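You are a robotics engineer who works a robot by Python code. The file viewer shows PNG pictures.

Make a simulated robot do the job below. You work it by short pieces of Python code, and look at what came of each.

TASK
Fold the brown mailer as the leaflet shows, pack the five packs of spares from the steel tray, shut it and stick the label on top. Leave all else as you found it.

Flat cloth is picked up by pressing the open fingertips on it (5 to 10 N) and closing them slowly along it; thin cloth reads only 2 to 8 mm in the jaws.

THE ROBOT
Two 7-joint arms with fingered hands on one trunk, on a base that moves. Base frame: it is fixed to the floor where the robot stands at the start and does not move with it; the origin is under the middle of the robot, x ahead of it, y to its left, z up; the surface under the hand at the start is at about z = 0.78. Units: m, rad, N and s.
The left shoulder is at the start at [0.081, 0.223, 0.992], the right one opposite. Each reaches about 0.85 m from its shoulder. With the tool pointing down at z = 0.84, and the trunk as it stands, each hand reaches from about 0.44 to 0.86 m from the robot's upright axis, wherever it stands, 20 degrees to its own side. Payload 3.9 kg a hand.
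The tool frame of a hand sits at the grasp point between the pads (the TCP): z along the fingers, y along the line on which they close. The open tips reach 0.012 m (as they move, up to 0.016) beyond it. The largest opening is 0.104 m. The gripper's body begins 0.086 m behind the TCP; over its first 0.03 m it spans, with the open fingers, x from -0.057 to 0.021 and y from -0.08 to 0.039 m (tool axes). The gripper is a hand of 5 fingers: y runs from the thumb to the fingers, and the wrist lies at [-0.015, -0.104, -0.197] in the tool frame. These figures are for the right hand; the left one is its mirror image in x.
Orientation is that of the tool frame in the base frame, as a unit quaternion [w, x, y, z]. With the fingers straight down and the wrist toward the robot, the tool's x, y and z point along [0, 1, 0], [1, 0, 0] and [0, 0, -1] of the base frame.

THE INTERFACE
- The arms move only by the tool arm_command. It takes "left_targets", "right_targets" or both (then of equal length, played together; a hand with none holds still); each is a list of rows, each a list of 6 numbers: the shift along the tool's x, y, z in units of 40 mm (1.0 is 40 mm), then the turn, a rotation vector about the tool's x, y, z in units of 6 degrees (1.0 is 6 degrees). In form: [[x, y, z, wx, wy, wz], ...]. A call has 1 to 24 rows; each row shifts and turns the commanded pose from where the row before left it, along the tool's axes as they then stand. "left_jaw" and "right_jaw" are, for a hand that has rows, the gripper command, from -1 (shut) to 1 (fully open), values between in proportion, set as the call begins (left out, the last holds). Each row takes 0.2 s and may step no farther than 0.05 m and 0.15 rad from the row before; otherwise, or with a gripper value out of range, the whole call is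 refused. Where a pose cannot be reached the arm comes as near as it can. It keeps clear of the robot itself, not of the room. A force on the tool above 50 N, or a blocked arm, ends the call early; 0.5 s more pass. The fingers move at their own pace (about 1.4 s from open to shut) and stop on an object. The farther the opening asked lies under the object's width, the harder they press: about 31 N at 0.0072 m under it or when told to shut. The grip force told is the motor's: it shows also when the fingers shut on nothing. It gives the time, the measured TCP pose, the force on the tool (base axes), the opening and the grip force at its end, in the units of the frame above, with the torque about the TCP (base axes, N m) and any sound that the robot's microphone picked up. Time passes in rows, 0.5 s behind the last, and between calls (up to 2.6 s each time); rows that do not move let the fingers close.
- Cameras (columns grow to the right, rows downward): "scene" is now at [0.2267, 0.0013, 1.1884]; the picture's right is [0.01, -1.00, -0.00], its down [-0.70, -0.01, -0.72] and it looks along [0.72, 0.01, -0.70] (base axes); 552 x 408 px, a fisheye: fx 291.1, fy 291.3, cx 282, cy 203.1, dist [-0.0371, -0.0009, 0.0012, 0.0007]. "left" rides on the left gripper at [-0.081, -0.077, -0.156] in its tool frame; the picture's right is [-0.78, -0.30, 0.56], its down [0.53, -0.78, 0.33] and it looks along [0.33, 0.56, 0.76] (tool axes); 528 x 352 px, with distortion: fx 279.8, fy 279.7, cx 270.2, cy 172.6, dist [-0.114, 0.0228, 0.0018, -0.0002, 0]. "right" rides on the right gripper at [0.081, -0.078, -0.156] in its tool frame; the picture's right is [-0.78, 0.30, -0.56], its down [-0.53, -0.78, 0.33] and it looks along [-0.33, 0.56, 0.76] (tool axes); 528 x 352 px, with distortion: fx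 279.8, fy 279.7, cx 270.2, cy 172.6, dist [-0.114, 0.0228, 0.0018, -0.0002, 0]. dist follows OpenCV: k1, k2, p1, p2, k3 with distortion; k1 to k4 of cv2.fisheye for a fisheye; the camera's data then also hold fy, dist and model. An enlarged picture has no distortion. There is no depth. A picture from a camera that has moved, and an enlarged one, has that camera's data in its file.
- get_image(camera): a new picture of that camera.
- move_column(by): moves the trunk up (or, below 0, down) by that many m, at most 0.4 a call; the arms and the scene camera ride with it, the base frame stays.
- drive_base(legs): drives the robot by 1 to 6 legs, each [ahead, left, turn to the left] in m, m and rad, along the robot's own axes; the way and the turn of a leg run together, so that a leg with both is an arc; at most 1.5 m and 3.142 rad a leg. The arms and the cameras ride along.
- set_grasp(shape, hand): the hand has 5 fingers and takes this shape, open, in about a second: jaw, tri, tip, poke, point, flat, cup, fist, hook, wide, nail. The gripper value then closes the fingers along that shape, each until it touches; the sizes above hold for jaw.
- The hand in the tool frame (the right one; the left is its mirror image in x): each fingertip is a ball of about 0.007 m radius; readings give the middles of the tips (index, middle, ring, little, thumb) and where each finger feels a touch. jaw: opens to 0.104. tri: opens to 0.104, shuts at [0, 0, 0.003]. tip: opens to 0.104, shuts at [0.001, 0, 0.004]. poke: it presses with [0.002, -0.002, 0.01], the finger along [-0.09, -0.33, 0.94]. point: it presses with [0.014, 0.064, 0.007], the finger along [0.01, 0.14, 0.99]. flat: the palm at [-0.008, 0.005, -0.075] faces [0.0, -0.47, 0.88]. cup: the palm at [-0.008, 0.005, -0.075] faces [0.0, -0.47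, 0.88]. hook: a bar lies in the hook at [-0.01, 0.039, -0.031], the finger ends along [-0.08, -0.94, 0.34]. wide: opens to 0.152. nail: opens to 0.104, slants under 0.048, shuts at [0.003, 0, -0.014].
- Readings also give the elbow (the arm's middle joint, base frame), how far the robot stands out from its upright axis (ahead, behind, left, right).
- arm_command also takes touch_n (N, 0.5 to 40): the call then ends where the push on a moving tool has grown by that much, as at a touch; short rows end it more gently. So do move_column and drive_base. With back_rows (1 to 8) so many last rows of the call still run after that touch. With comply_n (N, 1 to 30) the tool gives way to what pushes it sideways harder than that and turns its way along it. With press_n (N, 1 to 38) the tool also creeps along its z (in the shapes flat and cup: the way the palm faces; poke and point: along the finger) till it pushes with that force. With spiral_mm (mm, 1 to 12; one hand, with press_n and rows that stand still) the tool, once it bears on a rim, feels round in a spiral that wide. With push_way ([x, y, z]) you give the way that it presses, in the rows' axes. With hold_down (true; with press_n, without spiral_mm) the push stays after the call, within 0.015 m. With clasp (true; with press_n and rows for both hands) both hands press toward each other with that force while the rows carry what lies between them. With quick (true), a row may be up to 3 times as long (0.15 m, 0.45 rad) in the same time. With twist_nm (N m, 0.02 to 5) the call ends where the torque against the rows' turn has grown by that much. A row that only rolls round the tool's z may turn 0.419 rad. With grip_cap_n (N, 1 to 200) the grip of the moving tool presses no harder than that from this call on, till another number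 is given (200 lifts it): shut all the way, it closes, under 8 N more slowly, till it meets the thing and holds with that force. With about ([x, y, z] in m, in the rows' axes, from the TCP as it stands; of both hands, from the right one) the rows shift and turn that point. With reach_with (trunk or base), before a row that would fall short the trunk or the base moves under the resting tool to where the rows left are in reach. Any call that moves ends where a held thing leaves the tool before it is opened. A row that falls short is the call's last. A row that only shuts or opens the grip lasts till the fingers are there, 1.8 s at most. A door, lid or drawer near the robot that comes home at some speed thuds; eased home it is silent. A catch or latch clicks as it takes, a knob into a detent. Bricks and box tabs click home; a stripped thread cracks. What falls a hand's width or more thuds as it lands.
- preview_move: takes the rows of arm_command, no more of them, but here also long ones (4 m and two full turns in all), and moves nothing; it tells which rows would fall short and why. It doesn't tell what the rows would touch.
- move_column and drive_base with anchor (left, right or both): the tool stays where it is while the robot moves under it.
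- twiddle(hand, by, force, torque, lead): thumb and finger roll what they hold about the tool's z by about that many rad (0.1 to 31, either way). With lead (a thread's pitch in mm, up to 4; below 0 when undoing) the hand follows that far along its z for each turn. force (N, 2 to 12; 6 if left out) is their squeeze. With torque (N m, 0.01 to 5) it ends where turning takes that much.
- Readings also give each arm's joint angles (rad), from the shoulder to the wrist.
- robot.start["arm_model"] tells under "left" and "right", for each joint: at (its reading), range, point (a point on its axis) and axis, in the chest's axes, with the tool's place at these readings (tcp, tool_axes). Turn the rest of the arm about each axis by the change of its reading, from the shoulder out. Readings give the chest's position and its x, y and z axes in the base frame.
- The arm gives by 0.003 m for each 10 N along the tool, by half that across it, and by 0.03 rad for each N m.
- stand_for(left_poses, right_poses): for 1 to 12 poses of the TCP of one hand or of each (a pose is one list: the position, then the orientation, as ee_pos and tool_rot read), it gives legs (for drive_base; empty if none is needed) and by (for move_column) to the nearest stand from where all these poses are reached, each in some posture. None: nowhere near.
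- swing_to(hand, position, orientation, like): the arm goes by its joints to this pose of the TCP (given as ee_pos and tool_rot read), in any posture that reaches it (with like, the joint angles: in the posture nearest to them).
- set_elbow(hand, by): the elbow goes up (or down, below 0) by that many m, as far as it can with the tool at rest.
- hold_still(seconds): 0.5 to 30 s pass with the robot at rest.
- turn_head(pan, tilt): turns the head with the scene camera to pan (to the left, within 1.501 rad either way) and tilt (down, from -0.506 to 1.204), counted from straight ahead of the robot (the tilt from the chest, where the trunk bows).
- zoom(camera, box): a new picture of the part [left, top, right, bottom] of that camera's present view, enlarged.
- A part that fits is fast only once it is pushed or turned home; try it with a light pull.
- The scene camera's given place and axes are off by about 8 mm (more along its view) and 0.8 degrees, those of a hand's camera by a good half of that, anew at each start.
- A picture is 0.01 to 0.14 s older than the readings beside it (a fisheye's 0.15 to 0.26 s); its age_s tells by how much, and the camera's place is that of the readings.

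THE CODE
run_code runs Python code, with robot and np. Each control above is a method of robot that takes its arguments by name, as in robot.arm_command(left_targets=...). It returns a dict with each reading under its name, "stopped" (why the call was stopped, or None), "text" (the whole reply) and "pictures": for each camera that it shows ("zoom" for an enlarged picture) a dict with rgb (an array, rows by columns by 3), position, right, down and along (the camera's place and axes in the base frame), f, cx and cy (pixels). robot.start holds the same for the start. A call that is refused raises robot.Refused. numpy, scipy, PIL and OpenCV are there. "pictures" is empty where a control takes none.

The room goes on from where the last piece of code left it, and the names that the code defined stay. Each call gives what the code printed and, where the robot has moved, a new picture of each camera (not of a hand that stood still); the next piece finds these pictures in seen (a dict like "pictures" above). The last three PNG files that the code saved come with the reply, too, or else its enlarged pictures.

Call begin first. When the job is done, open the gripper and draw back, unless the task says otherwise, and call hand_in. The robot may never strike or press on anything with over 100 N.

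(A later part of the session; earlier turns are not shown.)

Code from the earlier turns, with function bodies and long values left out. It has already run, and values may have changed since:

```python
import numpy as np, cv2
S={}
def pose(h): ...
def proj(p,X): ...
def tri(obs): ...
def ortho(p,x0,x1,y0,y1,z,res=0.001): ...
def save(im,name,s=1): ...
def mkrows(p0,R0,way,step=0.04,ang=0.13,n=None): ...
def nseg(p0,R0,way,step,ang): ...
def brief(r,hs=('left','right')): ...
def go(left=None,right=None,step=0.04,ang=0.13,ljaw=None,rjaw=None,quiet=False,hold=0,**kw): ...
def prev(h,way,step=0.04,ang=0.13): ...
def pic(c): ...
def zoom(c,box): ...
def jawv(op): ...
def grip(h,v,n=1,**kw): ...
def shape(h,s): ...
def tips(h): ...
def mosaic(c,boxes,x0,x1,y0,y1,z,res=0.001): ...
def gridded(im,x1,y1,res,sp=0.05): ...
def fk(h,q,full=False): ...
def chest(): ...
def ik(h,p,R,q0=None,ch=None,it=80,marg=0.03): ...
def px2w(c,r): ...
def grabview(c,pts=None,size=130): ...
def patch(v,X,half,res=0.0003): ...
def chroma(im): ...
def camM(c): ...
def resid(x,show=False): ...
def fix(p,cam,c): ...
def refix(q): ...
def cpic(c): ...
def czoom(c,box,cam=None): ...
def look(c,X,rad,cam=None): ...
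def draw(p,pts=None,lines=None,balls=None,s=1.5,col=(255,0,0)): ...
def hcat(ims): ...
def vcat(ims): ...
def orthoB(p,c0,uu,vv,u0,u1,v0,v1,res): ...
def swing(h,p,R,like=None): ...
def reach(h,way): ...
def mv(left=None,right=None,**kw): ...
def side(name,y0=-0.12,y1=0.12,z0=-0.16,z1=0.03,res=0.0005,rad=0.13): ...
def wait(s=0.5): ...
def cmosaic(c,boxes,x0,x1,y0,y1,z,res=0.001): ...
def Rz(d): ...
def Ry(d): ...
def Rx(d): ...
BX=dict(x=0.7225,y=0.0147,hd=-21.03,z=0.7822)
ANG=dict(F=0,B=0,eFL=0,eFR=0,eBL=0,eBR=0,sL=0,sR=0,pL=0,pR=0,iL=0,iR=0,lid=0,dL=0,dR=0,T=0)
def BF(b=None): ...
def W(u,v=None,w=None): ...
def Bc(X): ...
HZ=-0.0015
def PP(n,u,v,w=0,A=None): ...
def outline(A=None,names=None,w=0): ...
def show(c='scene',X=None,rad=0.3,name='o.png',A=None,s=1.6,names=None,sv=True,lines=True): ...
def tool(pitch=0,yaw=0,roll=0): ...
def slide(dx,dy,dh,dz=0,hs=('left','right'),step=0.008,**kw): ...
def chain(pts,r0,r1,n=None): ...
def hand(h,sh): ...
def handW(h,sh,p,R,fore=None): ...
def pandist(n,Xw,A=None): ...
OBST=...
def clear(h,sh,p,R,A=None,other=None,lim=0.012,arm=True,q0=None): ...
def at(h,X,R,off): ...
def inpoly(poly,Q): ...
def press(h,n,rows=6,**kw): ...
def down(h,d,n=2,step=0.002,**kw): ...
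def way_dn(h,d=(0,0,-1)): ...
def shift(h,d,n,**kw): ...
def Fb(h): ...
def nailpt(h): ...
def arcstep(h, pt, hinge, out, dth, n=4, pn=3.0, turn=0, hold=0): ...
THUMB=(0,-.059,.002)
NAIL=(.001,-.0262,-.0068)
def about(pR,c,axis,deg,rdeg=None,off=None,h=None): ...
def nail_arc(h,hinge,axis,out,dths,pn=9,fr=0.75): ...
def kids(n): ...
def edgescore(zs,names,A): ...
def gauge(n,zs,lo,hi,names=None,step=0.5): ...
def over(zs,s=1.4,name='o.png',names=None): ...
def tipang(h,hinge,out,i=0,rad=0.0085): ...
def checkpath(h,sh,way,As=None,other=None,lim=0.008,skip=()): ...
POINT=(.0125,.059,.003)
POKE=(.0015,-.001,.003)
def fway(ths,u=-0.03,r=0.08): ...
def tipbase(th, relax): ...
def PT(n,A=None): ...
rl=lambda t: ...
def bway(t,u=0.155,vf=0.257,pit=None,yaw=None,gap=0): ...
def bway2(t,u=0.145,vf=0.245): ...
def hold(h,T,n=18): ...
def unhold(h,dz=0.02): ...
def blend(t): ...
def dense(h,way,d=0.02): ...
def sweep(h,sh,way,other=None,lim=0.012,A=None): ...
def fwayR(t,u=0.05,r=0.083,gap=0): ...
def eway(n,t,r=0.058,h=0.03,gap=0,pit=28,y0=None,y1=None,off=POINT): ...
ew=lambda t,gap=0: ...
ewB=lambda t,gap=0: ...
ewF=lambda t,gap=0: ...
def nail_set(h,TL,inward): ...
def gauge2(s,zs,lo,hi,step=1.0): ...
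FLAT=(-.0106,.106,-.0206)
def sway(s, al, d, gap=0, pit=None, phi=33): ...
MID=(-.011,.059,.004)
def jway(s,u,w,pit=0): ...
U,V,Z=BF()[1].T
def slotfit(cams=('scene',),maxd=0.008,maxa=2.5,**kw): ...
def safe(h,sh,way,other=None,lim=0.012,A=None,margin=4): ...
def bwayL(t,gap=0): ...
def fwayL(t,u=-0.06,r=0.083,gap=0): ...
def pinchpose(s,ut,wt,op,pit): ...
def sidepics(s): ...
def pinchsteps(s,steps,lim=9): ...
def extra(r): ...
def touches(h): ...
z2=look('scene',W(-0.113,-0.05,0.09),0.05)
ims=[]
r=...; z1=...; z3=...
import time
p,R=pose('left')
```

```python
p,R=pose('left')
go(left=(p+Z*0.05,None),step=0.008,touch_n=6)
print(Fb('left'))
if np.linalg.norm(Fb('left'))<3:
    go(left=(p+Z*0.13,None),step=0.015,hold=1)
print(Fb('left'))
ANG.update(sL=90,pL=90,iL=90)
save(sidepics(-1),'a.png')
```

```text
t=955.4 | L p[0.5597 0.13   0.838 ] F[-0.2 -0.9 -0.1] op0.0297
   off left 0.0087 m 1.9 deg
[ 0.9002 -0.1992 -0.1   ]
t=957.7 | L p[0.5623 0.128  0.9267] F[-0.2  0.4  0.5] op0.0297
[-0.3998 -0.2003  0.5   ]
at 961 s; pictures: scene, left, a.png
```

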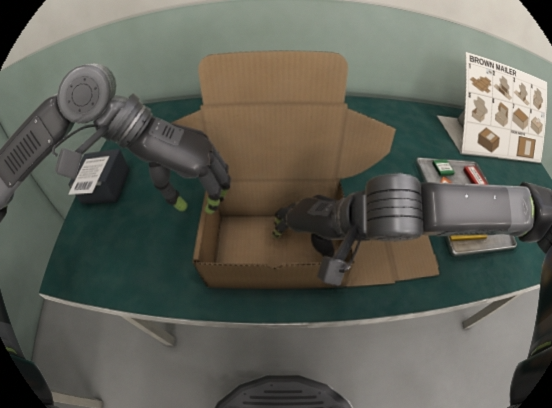

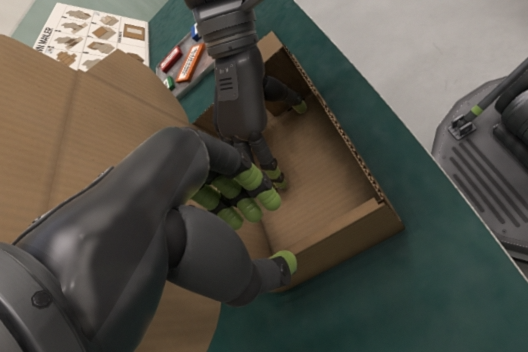

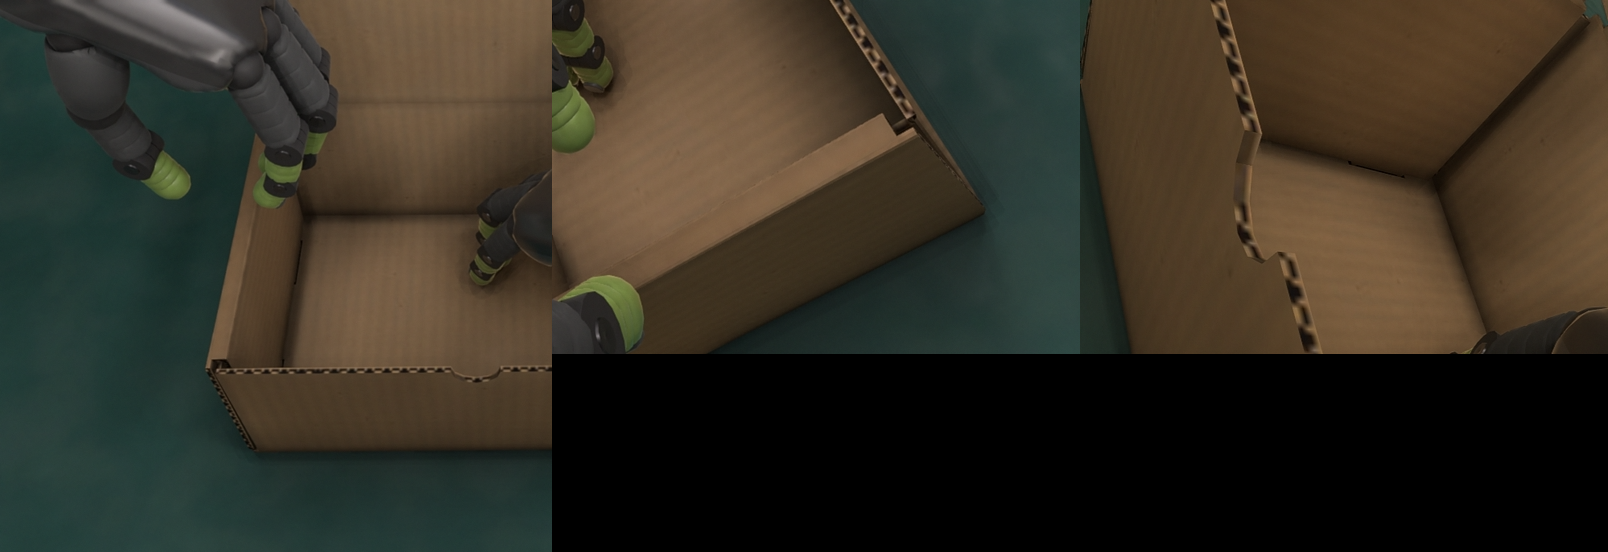

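```python
unhold('right',0.02)
p,R=pose('right'); 
go(right=(np.array([p[0],p[1],0.783+0.135]),None),step=0.02,hold=1)
print(ANG); print(OBST)
print(NAIL,FLAT,MID,THUMB,POINT,POKE,HZ)
import inspect
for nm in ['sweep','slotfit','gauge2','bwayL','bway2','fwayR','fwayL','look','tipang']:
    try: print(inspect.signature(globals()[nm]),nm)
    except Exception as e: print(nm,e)
for u,yaw in [(-0.025,-78),(-0.02,-70),(-0.01,-70),(-0.05,-50),(-0.04,-45)]:
    T=(W(u,-0.008,0.012),tool(0.8,yaw))
    print(u,yaw,clear('left','jaw104',*T,ANG,None))
TL=at('right',W(0.3235,-0.004,-0.0025),tool(4,90),NAIL)
print(clear('right','nail46',*TL,ANG,None))
for al,d in [(30,0.135),(40,0.135),(30,0.075),(25,0.075),(50,0.075)]:
    T,A=sway(1,al,d,gap=0.01); print(al,d,clear('right','flat',*T,{**ANG,**A},None))
```

```text
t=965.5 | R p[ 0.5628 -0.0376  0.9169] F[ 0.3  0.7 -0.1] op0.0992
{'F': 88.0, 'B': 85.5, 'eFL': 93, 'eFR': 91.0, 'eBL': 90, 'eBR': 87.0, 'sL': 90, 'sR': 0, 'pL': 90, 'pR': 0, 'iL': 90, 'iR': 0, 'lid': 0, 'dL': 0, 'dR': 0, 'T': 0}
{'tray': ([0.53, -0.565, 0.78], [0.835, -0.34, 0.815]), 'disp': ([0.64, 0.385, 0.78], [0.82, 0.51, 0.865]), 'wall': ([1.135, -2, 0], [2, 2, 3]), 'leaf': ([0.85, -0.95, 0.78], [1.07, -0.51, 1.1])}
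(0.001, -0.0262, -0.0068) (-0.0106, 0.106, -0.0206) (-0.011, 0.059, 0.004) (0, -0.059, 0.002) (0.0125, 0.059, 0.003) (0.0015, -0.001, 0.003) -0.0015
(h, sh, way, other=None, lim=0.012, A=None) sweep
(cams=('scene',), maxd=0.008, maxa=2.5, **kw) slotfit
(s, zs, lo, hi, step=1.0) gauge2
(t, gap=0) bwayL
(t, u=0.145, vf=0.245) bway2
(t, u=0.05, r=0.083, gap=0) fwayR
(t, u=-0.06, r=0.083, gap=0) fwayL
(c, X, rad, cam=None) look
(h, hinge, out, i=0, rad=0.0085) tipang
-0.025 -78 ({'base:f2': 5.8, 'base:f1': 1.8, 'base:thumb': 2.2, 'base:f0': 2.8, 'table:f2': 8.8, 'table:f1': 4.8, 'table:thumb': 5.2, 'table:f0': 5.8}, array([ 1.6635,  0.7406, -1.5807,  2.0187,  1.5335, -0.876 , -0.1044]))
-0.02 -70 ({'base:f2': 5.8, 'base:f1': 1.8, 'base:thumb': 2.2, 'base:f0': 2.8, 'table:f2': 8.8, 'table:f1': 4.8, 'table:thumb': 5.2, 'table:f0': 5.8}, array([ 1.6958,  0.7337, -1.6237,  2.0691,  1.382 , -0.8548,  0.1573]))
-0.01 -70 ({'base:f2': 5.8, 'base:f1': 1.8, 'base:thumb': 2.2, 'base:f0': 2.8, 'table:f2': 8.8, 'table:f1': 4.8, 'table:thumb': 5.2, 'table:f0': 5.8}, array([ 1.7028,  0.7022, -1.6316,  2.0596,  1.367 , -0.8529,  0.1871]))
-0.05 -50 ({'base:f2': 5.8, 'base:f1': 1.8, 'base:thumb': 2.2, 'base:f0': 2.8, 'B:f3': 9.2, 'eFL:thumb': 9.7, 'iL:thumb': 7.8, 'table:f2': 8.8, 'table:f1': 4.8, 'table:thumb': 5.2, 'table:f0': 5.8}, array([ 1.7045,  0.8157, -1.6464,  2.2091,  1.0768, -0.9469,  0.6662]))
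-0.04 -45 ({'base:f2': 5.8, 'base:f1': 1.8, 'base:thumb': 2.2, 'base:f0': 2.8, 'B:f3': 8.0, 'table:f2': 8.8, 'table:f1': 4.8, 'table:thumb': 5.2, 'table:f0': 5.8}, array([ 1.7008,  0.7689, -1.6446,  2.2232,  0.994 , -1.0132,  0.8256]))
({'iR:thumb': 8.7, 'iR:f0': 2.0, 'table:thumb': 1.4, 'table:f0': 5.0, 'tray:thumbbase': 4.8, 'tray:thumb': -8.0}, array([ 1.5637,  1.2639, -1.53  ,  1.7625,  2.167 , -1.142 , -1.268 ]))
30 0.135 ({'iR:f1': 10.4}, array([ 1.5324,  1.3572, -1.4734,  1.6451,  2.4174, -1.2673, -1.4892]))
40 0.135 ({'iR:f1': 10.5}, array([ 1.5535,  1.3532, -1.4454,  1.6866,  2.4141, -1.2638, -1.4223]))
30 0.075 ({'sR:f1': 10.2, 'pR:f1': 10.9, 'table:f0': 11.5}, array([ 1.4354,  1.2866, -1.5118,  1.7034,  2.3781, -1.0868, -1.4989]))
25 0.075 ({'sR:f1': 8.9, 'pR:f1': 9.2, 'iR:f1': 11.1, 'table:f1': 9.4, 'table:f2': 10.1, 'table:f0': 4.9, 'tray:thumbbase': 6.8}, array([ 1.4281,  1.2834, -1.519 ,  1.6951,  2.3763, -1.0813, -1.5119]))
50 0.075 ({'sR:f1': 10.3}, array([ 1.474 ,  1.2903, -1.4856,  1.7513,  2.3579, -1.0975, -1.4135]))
at 966 s; pictures: scene, right
```

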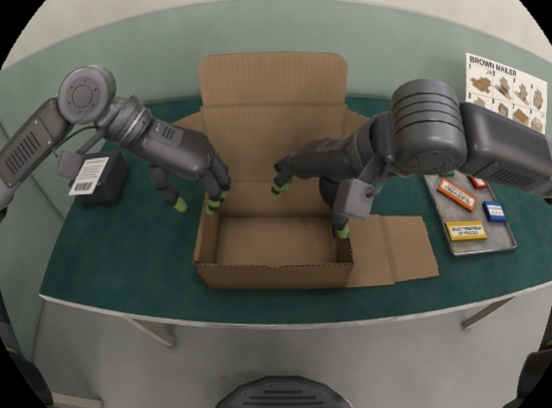

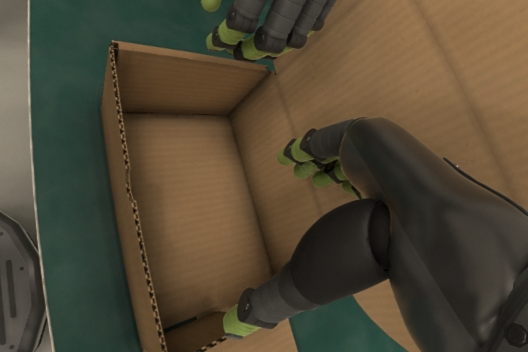

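```python
mv(right=(W(0.16,-0.02,0.19),tool(4,80)),quiet=True)
T=(W(-0.116,-0.011,0.05),tool(0,-90))
mv(left=(T[0]+Z*0.07,T[1]),quiet=True)
go(left=T,step=0.012,hold=1); print(Fb('left'))
go(left=T,quiet=True)
grip('left',-1,6,grip_cap_n=15)
print(Bc(tips('left')),Fb('left'),S['left_opening'])
slide(0,0.06,0,0,hs=('left',)); print(Fb('left'))
grip('left',jawv(0.03),4)
p,R=pose('left'); go(left=(p+Z*0.09,None),step=0.015,hold=1)
```

```text
t=970.1 | L p[0.559  0.1285 0.8338] F[ 0.1  0.2 -0.2] op0.0297
[-0.2001  0.0998 -0.2   ]
t=973.0 | L p[0.5587 0.1284 0.8337] F[-0.8 -0.1  0.4] op0.0056
[[-0.105  -0.0168  0.0468]
 [-0.1067 -0.0003  0.0476]
 [-0.1074  0.017   0.0506]
 [-0.108   0.0315  0.0619]
 [-0.1253 -0.0123  0.0478]] [ 0.1007 -0.7999  0.4   ] 0.0056
t=975.2 | L p[0.558  0.1895 0.8344] F[-0.3  0.3  0.7] op0.0055
[-0.2997 -0.3003  0.7   ]
t=977.2 | L p[0.558  0.1895 0.8343] F[0.1 0.2 0.5] op0.0291
t=979.1 | L p[0.5576 0.1883 0.9245] F[-0.1  0.7  0.6] op0.0291
at 979 s; pictures: scene, right, left
```

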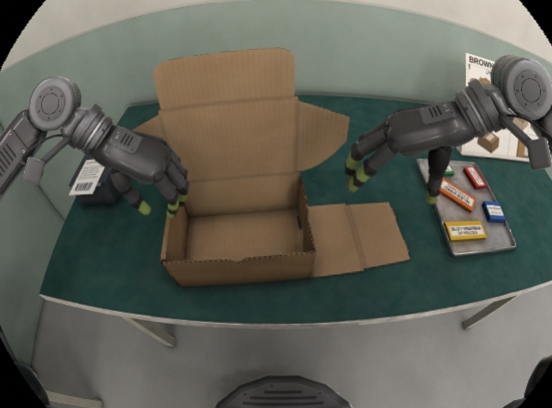

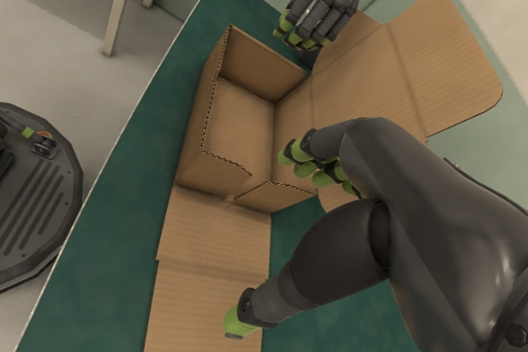

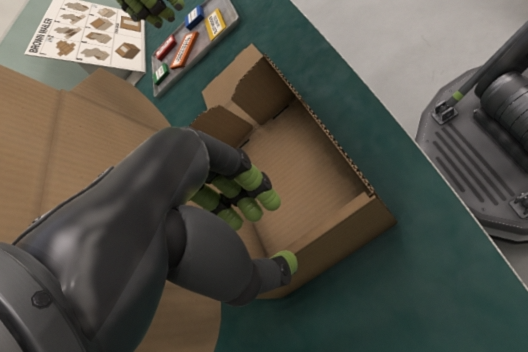

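```python
print(BX)
zs=[look('scene',W(0.10,0,0.03),0.24),look('right',W(0.2,0,0.0),0.14),look('left',W(0.0,0,0.03),0.15)]
import inspect
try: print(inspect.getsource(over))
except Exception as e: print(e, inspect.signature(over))
o=over(zs)
print(type(o))
if o is not None: save(o,'a.png')
```

```text
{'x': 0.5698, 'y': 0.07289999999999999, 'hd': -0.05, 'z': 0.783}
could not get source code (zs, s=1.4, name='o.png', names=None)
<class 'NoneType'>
at 979 s; pictures: none, as the robot has not moved
```

View o.png

```text
The path o.png is not an absolute path, it should start with `/`. Maybe you meant /o.png?
```

```python
import os
print(os.getcwd(),os.listdir('.')[:30])
from PIL import Image
im=np.array(Image.open('o.png')); print(im.shape); save(im,'b.png')
```

```text
/workdir/runs/start0 ['down.png', 'now.json', '.link', 'lib9.py', 't.png', 'lib3.py', 'leaf.png', '.new', 'a.png', 'top.png', 'lib4.py', 'map0.png', '.mark', 'lib8.py', 'nail.png', '.shown', 'lib6.py', 'o1.png', 'd.png', 'lab.png', 'lib.py', 'lib2.py', 'printed.txt', 'lib5.py', 'o2.png', 'lib7.py', 'pics', 'shapes.png', 'o.png', 'x.png']
(773, 2399, 3)
at 979 s; pictures: none, as the robot has not moved
```

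View /workdir/runs/start0/o.png

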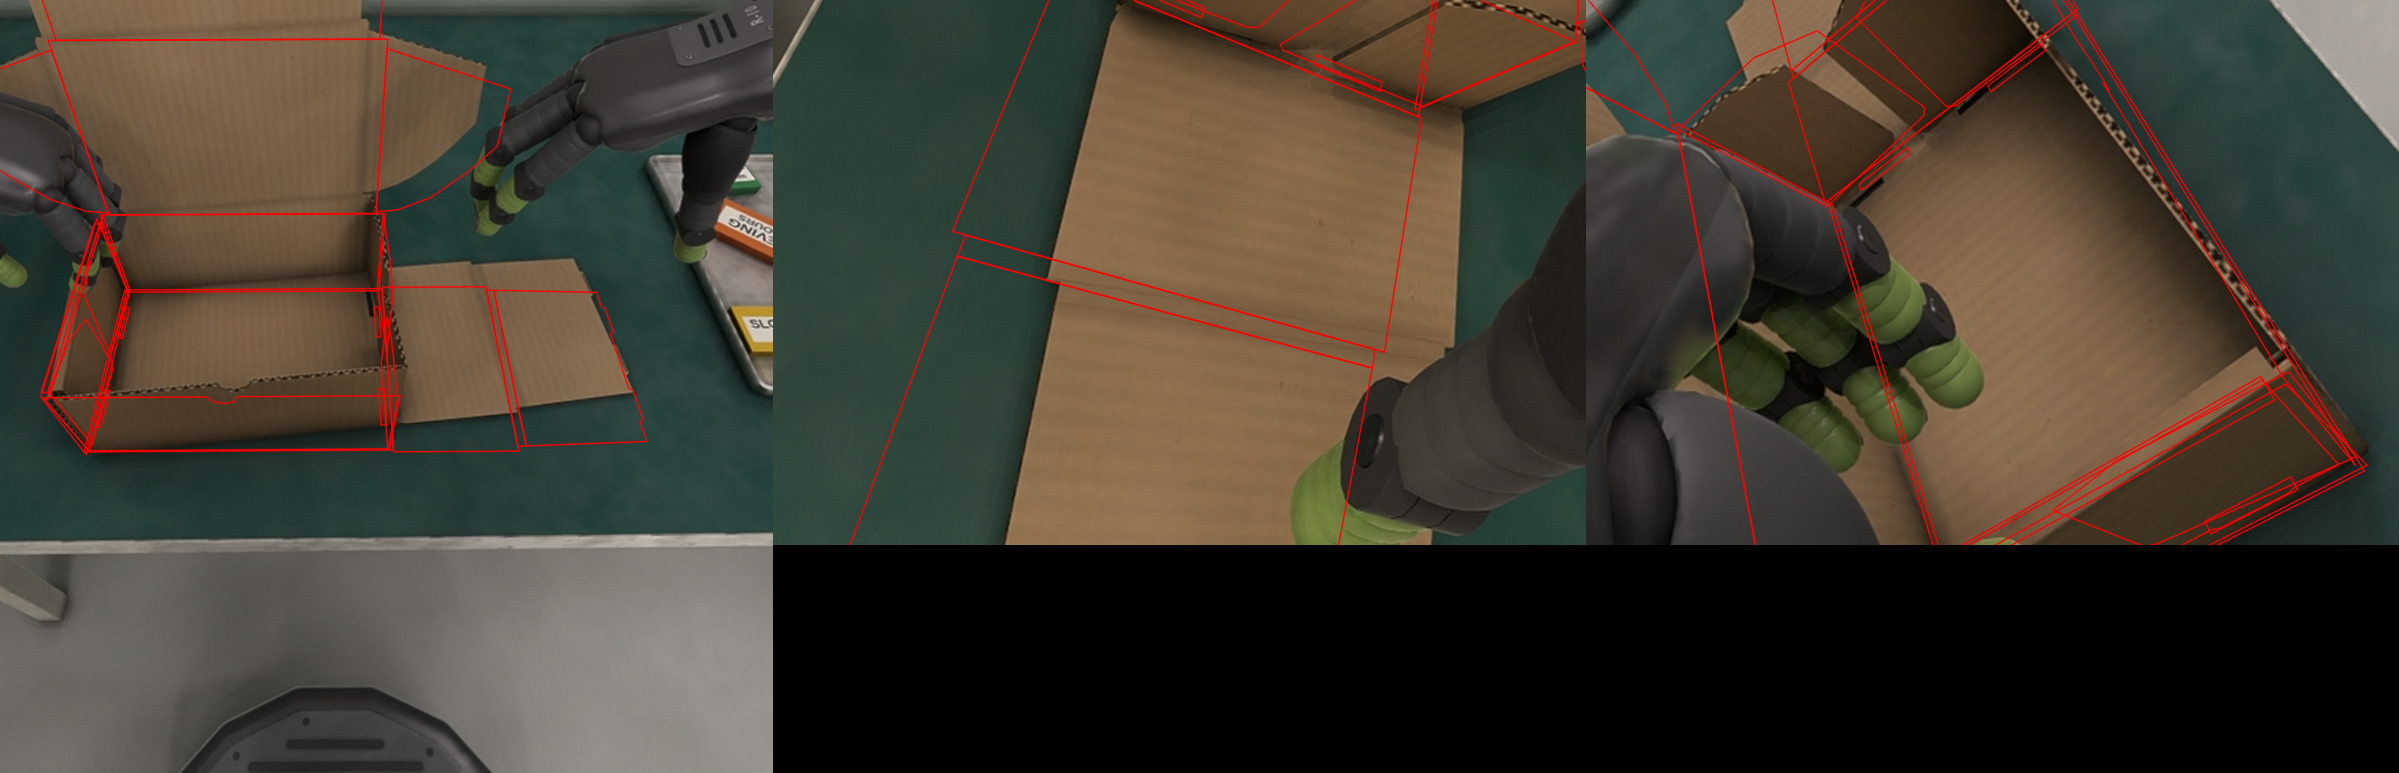

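```python
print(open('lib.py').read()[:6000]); print([(f,time.time()-os.path.getmtime(f)) for f in os.listdir('.') if f.endswith('png')])
```

```text
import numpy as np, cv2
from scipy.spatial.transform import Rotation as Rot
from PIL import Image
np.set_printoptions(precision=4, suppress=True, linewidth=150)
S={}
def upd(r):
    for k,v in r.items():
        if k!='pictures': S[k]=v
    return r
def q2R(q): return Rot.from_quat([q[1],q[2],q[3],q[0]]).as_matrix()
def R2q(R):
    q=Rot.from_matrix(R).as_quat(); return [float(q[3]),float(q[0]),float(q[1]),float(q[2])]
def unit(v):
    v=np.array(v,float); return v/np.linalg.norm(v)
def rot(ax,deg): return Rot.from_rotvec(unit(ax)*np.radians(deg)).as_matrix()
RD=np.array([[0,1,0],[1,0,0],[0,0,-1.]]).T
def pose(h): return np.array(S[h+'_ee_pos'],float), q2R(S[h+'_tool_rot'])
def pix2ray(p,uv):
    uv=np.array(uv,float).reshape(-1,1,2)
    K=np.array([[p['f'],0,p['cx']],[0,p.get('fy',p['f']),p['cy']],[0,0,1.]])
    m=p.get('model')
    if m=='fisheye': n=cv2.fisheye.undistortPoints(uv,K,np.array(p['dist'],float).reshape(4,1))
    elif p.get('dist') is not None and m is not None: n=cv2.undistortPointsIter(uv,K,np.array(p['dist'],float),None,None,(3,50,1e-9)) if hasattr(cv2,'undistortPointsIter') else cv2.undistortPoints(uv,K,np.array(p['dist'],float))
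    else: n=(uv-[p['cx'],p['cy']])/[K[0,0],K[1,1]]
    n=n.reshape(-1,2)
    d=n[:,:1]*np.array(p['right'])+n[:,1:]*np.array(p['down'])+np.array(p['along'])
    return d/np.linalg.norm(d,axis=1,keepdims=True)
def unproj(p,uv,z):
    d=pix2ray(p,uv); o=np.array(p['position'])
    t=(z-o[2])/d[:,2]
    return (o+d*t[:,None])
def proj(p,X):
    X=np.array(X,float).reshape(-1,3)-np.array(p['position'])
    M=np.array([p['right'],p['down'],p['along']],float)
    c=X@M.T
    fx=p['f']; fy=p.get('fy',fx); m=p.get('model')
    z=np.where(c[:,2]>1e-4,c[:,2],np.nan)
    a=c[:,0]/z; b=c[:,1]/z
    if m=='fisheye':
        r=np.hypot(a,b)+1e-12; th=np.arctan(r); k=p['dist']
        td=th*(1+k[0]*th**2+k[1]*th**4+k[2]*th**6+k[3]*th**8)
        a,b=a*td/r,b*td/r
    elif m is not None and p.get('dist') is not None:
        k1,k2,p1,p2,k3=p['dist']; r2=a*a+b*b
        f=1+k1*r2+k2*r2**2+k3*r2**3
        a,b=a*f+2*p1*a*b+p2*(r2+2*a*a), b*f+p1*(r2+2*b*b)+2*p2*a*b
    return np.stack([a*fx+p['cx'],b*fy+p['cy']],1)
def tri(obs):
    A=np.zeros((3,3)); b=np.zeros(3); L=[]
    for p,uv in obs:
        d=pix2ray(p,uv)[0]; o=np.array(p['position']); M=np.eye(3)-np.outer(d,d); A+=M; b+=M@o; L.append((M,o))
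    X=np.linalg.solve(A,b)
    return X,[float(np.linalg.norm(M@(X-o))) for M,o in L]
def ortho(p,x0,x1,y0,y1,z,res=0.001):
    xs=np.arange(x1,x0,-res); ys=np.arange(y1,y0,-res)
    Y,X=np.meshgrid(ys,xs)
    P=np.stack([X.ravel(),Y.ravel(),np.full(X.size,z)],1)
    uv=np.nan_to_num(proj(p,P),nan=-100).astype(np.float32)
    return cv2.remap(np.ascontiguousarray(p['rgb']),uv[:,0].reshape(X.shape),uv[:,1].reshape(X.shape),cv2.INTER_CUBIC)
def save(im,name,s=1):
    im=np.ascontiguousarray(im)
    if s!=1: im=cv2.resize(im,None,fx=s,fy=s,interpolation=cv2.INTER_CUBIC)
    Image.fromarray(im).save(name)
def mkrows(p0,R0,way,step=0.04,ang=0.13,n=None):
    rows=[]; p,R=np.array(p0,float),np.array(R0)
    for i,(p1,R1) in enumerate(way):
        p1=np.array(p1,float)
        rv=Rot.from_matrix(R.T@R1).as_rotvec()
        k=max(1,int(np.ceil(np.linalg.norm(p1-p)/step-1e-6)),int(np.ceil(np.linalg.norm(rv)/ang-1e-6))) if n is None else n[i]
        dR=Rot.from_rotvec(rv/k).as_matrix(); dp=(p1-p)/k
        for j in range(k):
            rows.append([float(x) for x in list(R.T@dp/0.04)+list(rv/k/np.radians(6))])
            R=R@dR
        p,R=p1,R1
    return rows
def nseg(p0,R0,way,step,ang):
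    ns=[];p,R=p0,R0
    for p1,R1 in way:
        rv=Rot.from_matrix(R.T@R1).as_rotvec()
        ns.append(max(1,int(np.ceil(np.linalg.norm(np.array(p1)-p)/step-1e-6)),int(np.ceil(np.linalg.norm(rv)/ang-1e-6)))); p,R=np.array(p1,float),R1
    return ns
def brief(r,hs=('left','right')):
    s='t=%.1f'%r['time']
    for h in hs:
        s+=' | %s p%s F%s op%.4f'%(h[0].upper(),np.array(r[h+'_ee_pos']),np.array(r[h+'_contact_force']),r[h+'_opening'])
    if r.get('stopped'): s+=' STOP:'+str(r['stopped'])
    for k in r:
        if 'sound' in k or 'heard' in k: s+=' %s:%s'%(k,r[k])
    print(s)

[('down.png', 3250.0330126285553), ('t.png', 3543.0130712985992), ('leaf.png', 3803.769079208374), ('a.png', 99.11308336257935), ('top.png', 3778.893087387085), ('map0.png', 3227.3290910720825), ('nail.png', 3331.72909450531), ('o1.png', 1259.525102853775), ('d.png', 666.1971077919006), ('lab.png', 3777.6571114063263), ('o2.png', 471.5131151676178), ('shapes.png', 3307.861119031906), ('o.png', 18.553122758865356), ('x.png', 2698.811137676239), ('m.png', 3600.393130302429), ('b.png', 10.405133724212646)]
at 979 s; pictures: none, as the robot has not moved
```

```python
from scipy.optimize import least_squares
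from scipy.ndimage import map_coordinates
def brownness(rgb):
    f=rgb.astype(float); return (f[...,0]-f[...,1])/(f.sum(-1)+30)*3
def edgefit(pics,segs,rng=(0.03,0.012,0.005,0.004),thr=None,free=(1,1,1)):
    # segs: list of (p0,p1,outward) in box coords; brown inside, green outside
    for R_ in rng:
        obs=[]
        for p in pics:
            B=cv2.GaussianBlur(brownness(p['rgb']),(0,0),0.8); H,Wd=B.shape
            for a,b,n in segs:
                a,b,n=map(np.array,(a,b,n))
                for t in np.linspace(0.05,0.95,14):
                    c=a+(b-a)*t; ss=np.linspace(-R_,R_,61)
                    X=np.array([W(*(c+n*s)) for s in ss]); uv=proj(p,X)
                    if np.isnan(uv).any() or uv.min()<1 or (uv[:,0]>Wd-2).any() or (uv[:,1]>H-2).any(): continue
                    v=map_coordinates(B,[uv[:,1],uv[:,0]],order=1)
                    if v[:4].mean()<0.15 or v[-4:].mean()>-0.25: continue
                    m=(v[:4].mean()+v[-4:].mean())/2; k=np.argmax(v<m)
                    if k==0: continue
                    s=ss[k-1]+(ss[k]-ss[k-1])*(v[k-1]-m)/(v[k-1]-v[k])
                    obs.append((W(*(c+n*s)),c,n))
        b0=dict(BX)
        def res(x):
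            BX.update(x=b0['x']+x[0]*free[0],y=b0['y']+x[1]*free[1],hd=b0['hd']+x[2]*300*free[2])
            return np.array([(Bc(X).ravel()-c)@n for X,c,n in obs])*1000
        r=least_squares(res,[0,0,0],loss='soft_l1',f_scale=0.7,x_scale=0.001); e=res(r.x)
        print(len(obs),{k:round(v,4) for k,v in BX.items()},'mad %.2f'%np.median(abs(e)))
segsR=[((0.125,0.0765,0),(0.21,0.0765,0),(0,1,0)),((0.125,-0.0765,-0.003),(0.21,-0.0765,-0.003),(0,-1,0)),
       ((0.225,0.0735,0),(0.31,0.0735,0),(0,1,0)),((0.225,-0.0735,-0.003),(0.31,-0.0735,-0.003),(0,-1,0)),
       ((0.3135,-0.02,0),(0.3135,0.02,0),(1,0,0)),((-0.11,-0.0795,-0.002),(0.11,-0.0795,-0.002),(0,-1,0))]
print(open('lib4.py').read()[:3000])
```

```text
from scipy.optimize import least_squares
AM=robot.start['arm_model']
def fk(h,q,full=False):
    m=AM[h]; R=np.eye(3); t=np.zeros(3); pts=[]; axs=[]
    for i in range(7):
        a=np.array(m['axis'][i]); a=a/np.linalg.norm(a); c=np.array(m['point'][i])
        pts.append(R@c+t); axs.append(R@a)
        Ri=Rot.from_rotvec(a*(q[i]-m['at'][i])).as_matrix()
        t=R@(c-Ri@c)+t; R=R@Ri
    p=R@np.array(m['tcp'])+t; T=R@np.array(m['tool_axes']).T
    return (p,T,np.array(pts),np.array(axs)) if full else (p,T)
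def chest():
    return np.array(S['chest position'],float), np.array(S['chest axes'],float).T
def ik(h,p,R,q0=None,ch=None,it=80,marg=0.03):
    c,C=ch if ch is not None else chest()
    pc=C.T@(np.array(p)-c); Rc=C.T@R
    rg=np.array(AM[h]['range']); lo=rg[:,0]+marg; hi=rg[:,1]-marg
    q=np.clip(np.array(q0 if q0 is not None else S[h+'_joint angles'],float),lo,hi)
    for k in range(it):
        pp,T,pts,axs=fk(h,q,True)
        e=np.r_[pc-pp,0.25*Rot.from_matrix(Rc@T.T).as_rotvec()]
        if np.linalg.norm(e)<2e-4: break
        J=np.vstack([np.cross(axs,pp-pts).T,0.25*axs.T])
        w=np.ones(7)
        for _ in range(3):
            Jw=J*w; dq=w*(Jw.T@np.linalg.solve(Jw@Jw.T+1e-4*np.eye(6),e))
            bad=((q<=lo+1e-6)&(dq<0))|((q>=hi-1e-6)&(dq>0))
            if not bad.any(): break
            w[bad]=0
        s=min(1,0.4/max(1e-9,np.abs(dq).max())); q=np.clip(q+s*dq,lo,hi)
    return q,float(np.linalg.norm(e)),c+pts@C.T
at 979 s; pictures: none, as the robot has not moved
```

```python
BX.update(x=0.58,y=0.074,hd=5)
zs=[look('scene',W(0.10,0,0.03),0.24),look('right',W(0.2,0,0.0),0.16),look('left',W(0.0,0,0.03),0.15)]
for z in zs[:2]:
    B=brownness(z['rgb']); uv=proj(z,[W(0.17,0,0),W(0.17,-0.11,0)]).astype(int); print([B[v,u] for u,v in uv if 0<=v<B.shape[0] and 0<=u<B.shape[1]])
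for sub in ([zs[0]],[zs[1]],zs[:2]): edgefit(sub,segsR,rng=(0.012,0.005,0.004))
over(zs[:3],s=1.2)
```

```text
[np.float64(0.2236024844720497), np.float64(-0.3225806451612903)]
[np.float64(0.26649746192893403), np.float64(-0.3013698630136986)]
82 {'x': np.float64(0.5821), 'y': np.float64(0.0748), 'hd': np.float64(5.1626), 'z': 0.783} mad 0.75
80 {'x': np.float64(0.5821), 'y': np.float64(0.0748), 'hd': np.float64(5.1737), 'z': 0.783} mad 0.84
64 {'x': np.float64(0.5822), 'y': np.float64(0.0748), 'hd': np.float64(5.2013), 'z': 0.783} mad 0.44
43 {'x': np.float64(0.5726), 'y': np.float64(0.1256), 'hd': np.float64(6.0913), 'z': 0.783} mad 1.65
22 {'x': np.float64(0.5711), 'y': np.float64(0.1517), 'hd': np.float64(5.7865), 'z': 0.783} mad 1.37
6 {'x': np.float64(0.5689), 'y': np.float64(0.1555), 'hd': np.float64(6.0565), 'z': 0.783} mad 0.11
81 {'x': np.float64(0.575), 'y': np.float64(0.1481), 'hd': np.float64(4.9008), 'z': 0.783} mad 3.67
47 {'x': np.float64(0.5749), 'y': np.float64(0.151), 'hd': np.float64(4.7652), 'z': 0.783} mad 0.91
30 {'x': np.float64(0.5742), 'y': np.float64(0.1579), 'hd': np.float64(4.7982), 'z': 0.783} mad 0.50
at 979 s; pictures: none, as the robot has not moved
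```

View /workdir/runs/start0/o.png

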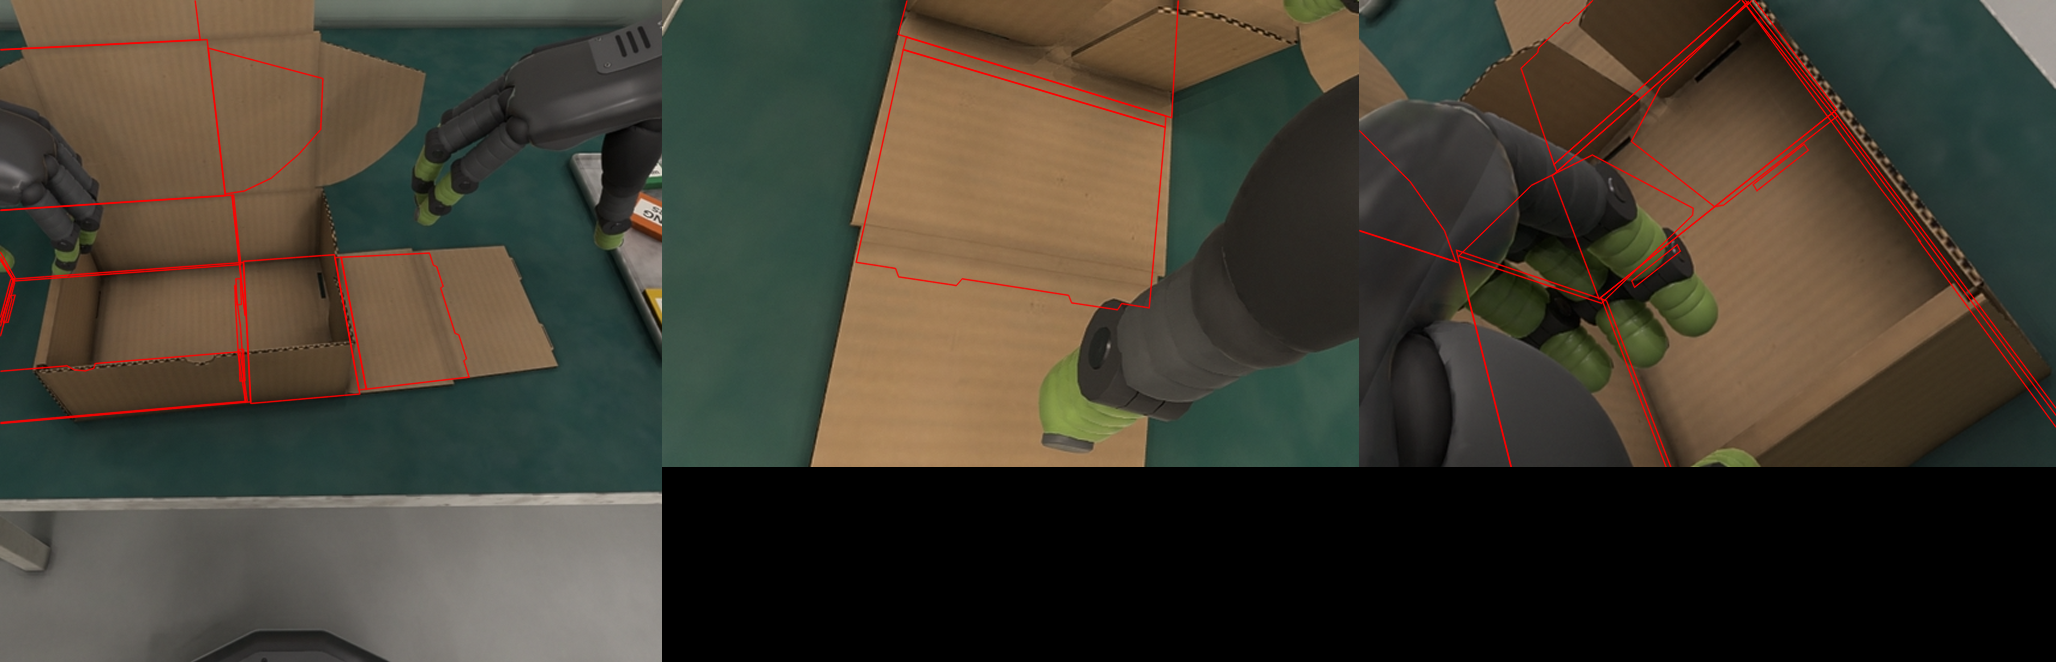

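```python
BX.update(x=0.5822,y=0.0748,hd=5.2)
edgefit(zs[:2],segsR,rng=(0.005,0.004))
over(zs[:3],s=1.2)
```

```text
118 {'x': np.float64(0.5821), 'y': np.float64(0.0748), 'hd': np.float64(5.1845), 'z': 0.783} mad 0.93
98 {'x': np.float64(0.5823), 'y': np.float64(0.0748), 'hd': np.float64(5.1922), 'z': 0.783} mad 0.60
at 979 s; pictures: none, as the robot has not moved
```

View /workdir/runs/start0/o.png

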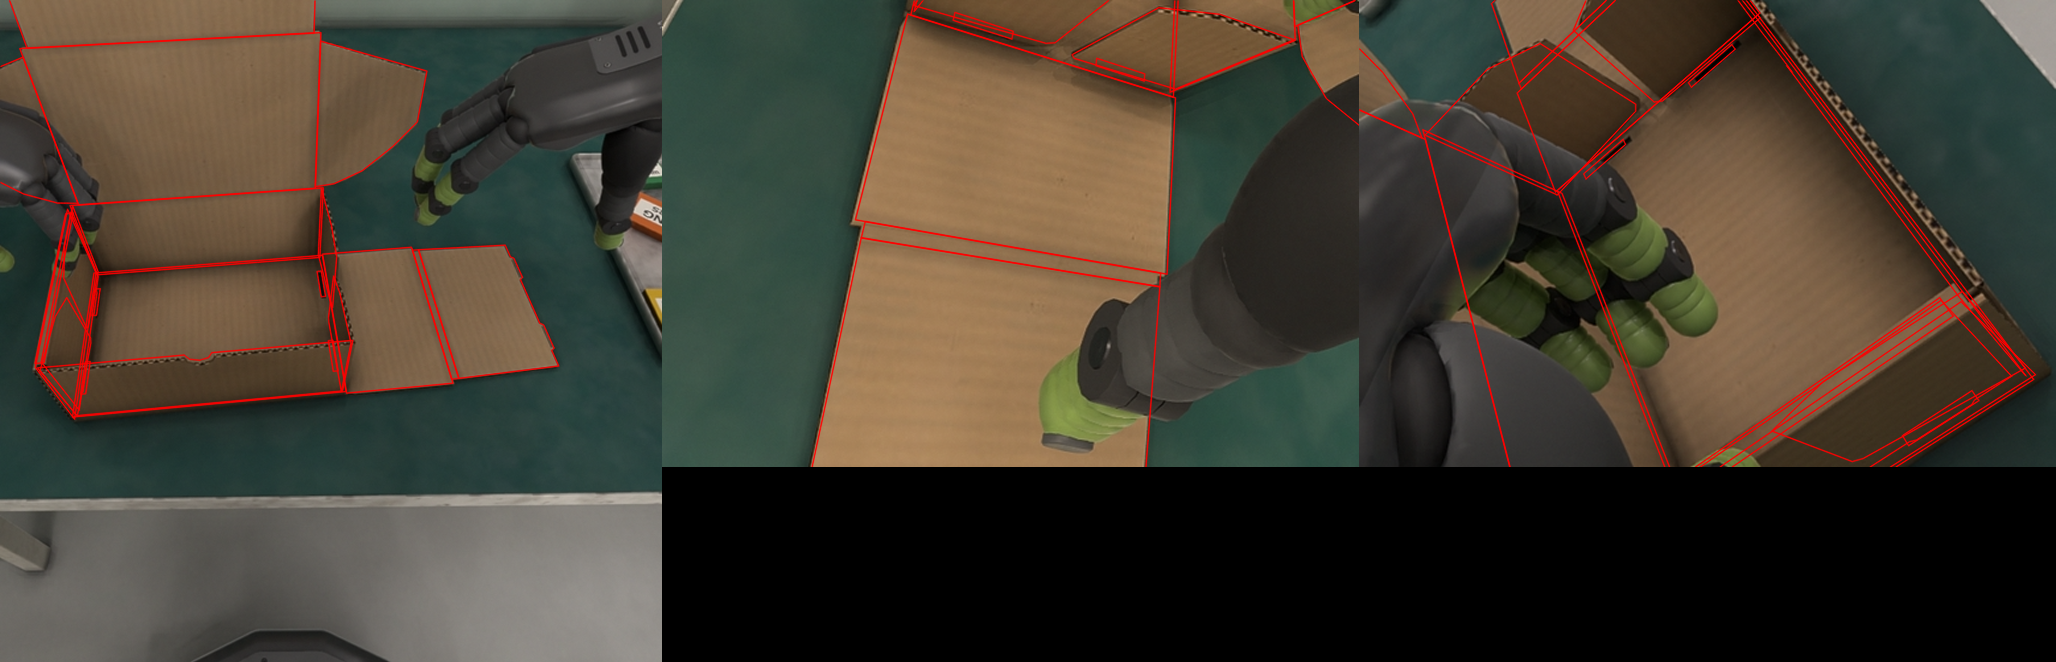

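```python
def setUV():
    global U,V
    M=BF()[1]; U=M[:,0].copy(); V=M[:,1].copy()
setUV()
HL=(W(-0.022,-0.008,0.012),tool(0.8,-78))
TL=at('right',W(0.3135,-0.004,-0.0025),tool(4,90),NAIL)
print(clear('right','nail46',TL[0]+U*0.01,TL[1],ANG,None))
print(reach('right',[(TL[0]+Z*0.08,TL[1]),TL]))
p,R=pose('left')
way=[(HL[0]+Z*0.125,HL[1])]
safe('left','jaw104',way+[(HL[0]+Z*0.01,HL[1])])
mv(left=way,right=(TL[0]+Z*0.09,TL[1]),ljaw=1,hold=2)
shape('right','nail'); grip('right',jawv(0.046),5)
go(left=(HL[0]+Z*0.02,HL[1]),step=0.02); print(Fb('left'))
hold('left',HL,18)
print(Bc(tips('left')),S['right_opening'])
```

```text
({'iR:thumb': 8.7, 'iR:f0': 2.0, 'table:thumb': 1.4, 'table:f0': 5.0}, array([ 1.4929,  1.0329, -1.4063,  1.6535,  2.0866, -1.1918, -1.1995]))
True
sweep left {'base:f1': (11.8, 10)}
t=981.3 | L p[0.5731 0.0964 0.9204] F[-0.3  0.1 -0.7] op0.0989 | R p[ 0.6047 -0.2117  0.866 ] F[0.3 0.8 0.7] op0.0992
t=982.2 | R p[ 0.6053 -0.2108  0.8637] F[-0.4  0.8 -0.4] op0.1022
t=984.6 | R p[ 0.6054 -0.2109  0.8636] F[-0.9 -0.9  0.1] op0.0457
t=986.3 | L p[0.5731 0.0964 0.8143] F[ 0.6  0.9 -0.6] op0.0989
[-0.842  0.679 -0.6  ]
t=990.6 | L p[0.5725 0.0954 0.7926] F[-2.3  4.3 18.9] op0.0988
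[[ 0.0365 -0.0016  0.0092]
 [ 0.0337  0.0146  0.0085]
 [ 0.0316  0.0324  0.0121]
 [ 0.0242  0.046   0.0304]
 [-0.0814 -0.0207  0.0063]] 0.0457
at 991 s; pictures: scene, right, left
```

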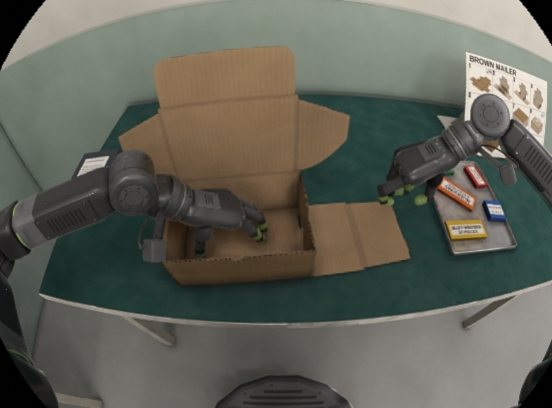

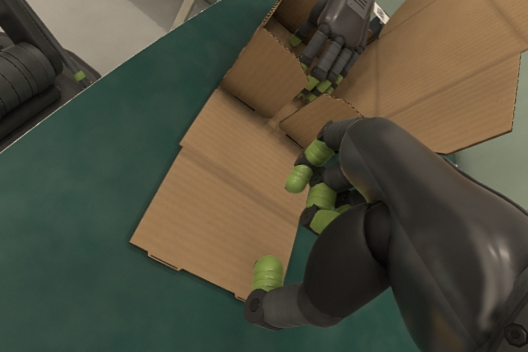

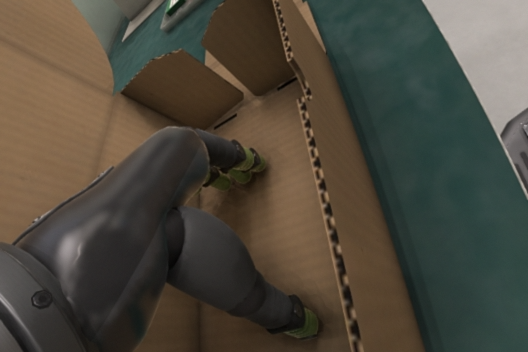

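```python
zs=[look('right',W(0.27,0,0.0),0.1),look('scene',W(0.10,0,0.03),0.24)]
edgefit(zs,segsR,rng=(0.005,0.004)); setUV()
TL=at('right',W(0.3135,-0.004,-0.0025),tool(4,90),NAIL)
nail_set('right',TL,-U)
save(look('right',W(0.31,0,0.0),0.04)['rgb'],'a.png')
```

```text
108 {'x': np.float64(0.5818), 'y': np.float64(0.0744), 'hd': np.float64(5.2969), 'z': 0.783} mad 0.59
94 {'x': np.float64(0.5819), 'y': np.float64(0.0744), 'hd': np.float64(5.315), 'z': 0.783} mad 0.54
t=995.2 | R p[ 0.6072 -0.2207  0.7756] F[-1.   0.5  2.3] op0.0457
[[ 0.2675 -0.0038  0.0088]
 [ 0.3265 -0.0037  0.0058]]
t=997.1 | R p[ 0.6064 -0.2103  0.7744] F[ 0.6 -3.   2.1] op0.0465
[[ 0.257  -0.0037  0.0075]
 [ 0.3178 -0.0033  0.0027]] [3.0427 0.3195 2.1   ]
at 998 s; pictures: scene, right, left, a.png
```

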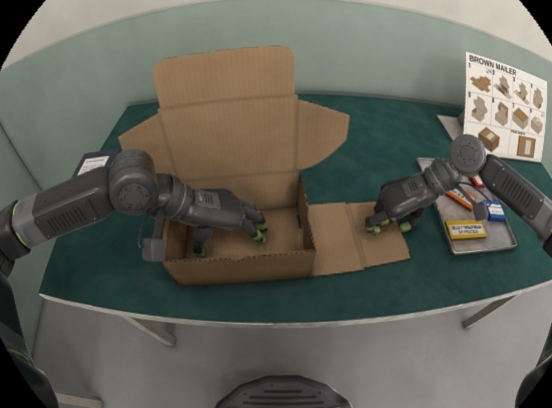

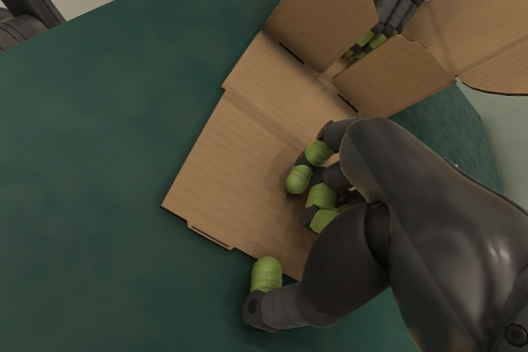

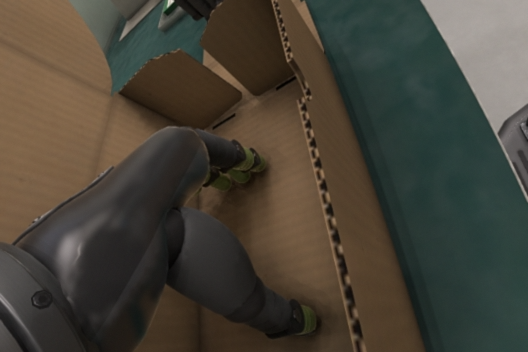

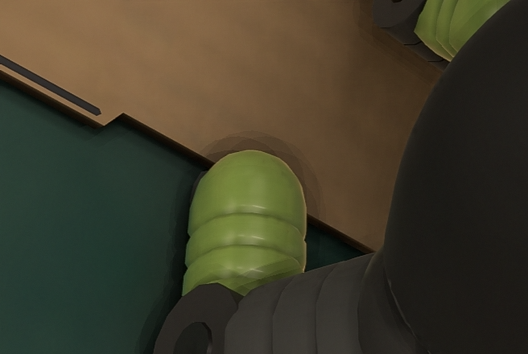

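```python
hinge=W(0.217,0,HZ)
press('right',8,rows=6,push_way=way_dn('right',-U)); print(Bc(tips('right')[[0,4]]),Fb('right'))
nail_arc('right',hinge,-V,U,[1,2.5,4.5,7,10,13,16,19,22,25],pn=8,fr=0.6)
print(Bc(tips('right')[[0,4]]),Fb('right'),Fb('left'))
```

```text
t=1001.9 | R p[ 0.6061 -0.2104  0.7742] F[ 0.2 -7.1  4.5] op0.0463
[[ 0.257  -0.0038  0.0072]
 [ 0.3177 -0.0037  0.0046]] [ 7.088  -0.4585  4.5   ]
th 23.7 t=1005.0 rad 8.5 tan -0.9 creep [ 0.     -0.0024  0.0012] [None, None, None, None, [-0.0021, -0.0255, -0.0065]]
[[ 0.2504 -0.004   0.0343]
 [ 0.3094 -0.0038  0.0463]] [ 8.137  -1.0583  2.6   ] [-5.4463 -2.4058 17.1   ]
at 1005 s; pictures: scene, right
```

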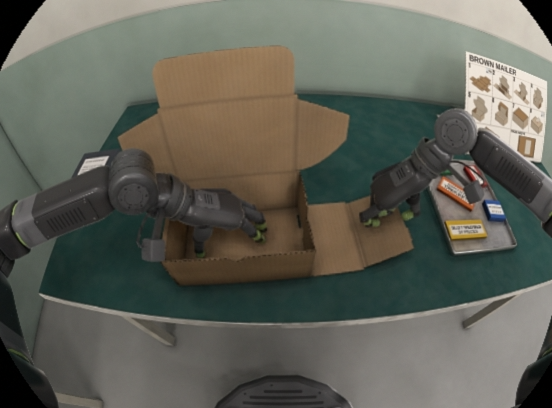

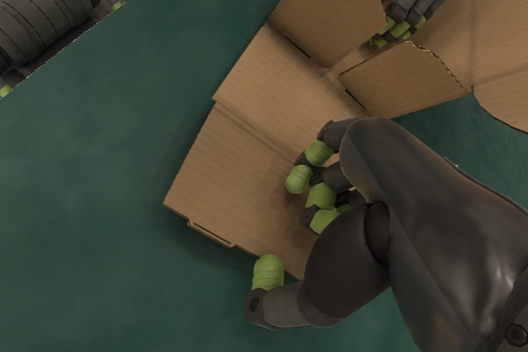

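```python
for k in range(2):
    T0=pose('right'); way=[about(T0,hinge,-V,t,0.6*t,NAIL,'right') for t in (12,24)]
    if not reach('right',way): break
    f=nail_arc('right',hinge,-V,U,[3,6,9,12,15,18,21,24],pn=8,fr=0.6)
    print(Bc(tips('right')[[0,4]]),Fb('right'),Fb('left'))
    if f<3 or f>14: break
```

```text
th 47.7 t=1009.8 rad 7.0 tan -1.3 creep [0.0002 0.0016 0.0004] [None, None, None, None, [-0.0018, -0.0251, -0.0072]]
[[ 0.2278 -0.0039  0.054 ]
 [ 0.282  -0.0035  0.0801]] [ 5.7102 -1.2343  4.3   ] [-2.8204 -2.2484 17.9   ]
th 72.5 t=1012.5 rad 4.1 tan -1.6 creep [ 0.0005  0.0024 -0.0003] [None, None, None, None, [-0.0024, -0.0248, -0.0078]]
[[ 0.1962 -0.0031  0.0608]
 [ 0.2423 -0.0026  0.0996]] [ 2.7324 -0.8568  3.4   ] [-2.0424 -2.5217 16.7   ]
at 1013 s; pictures: scene, right
```

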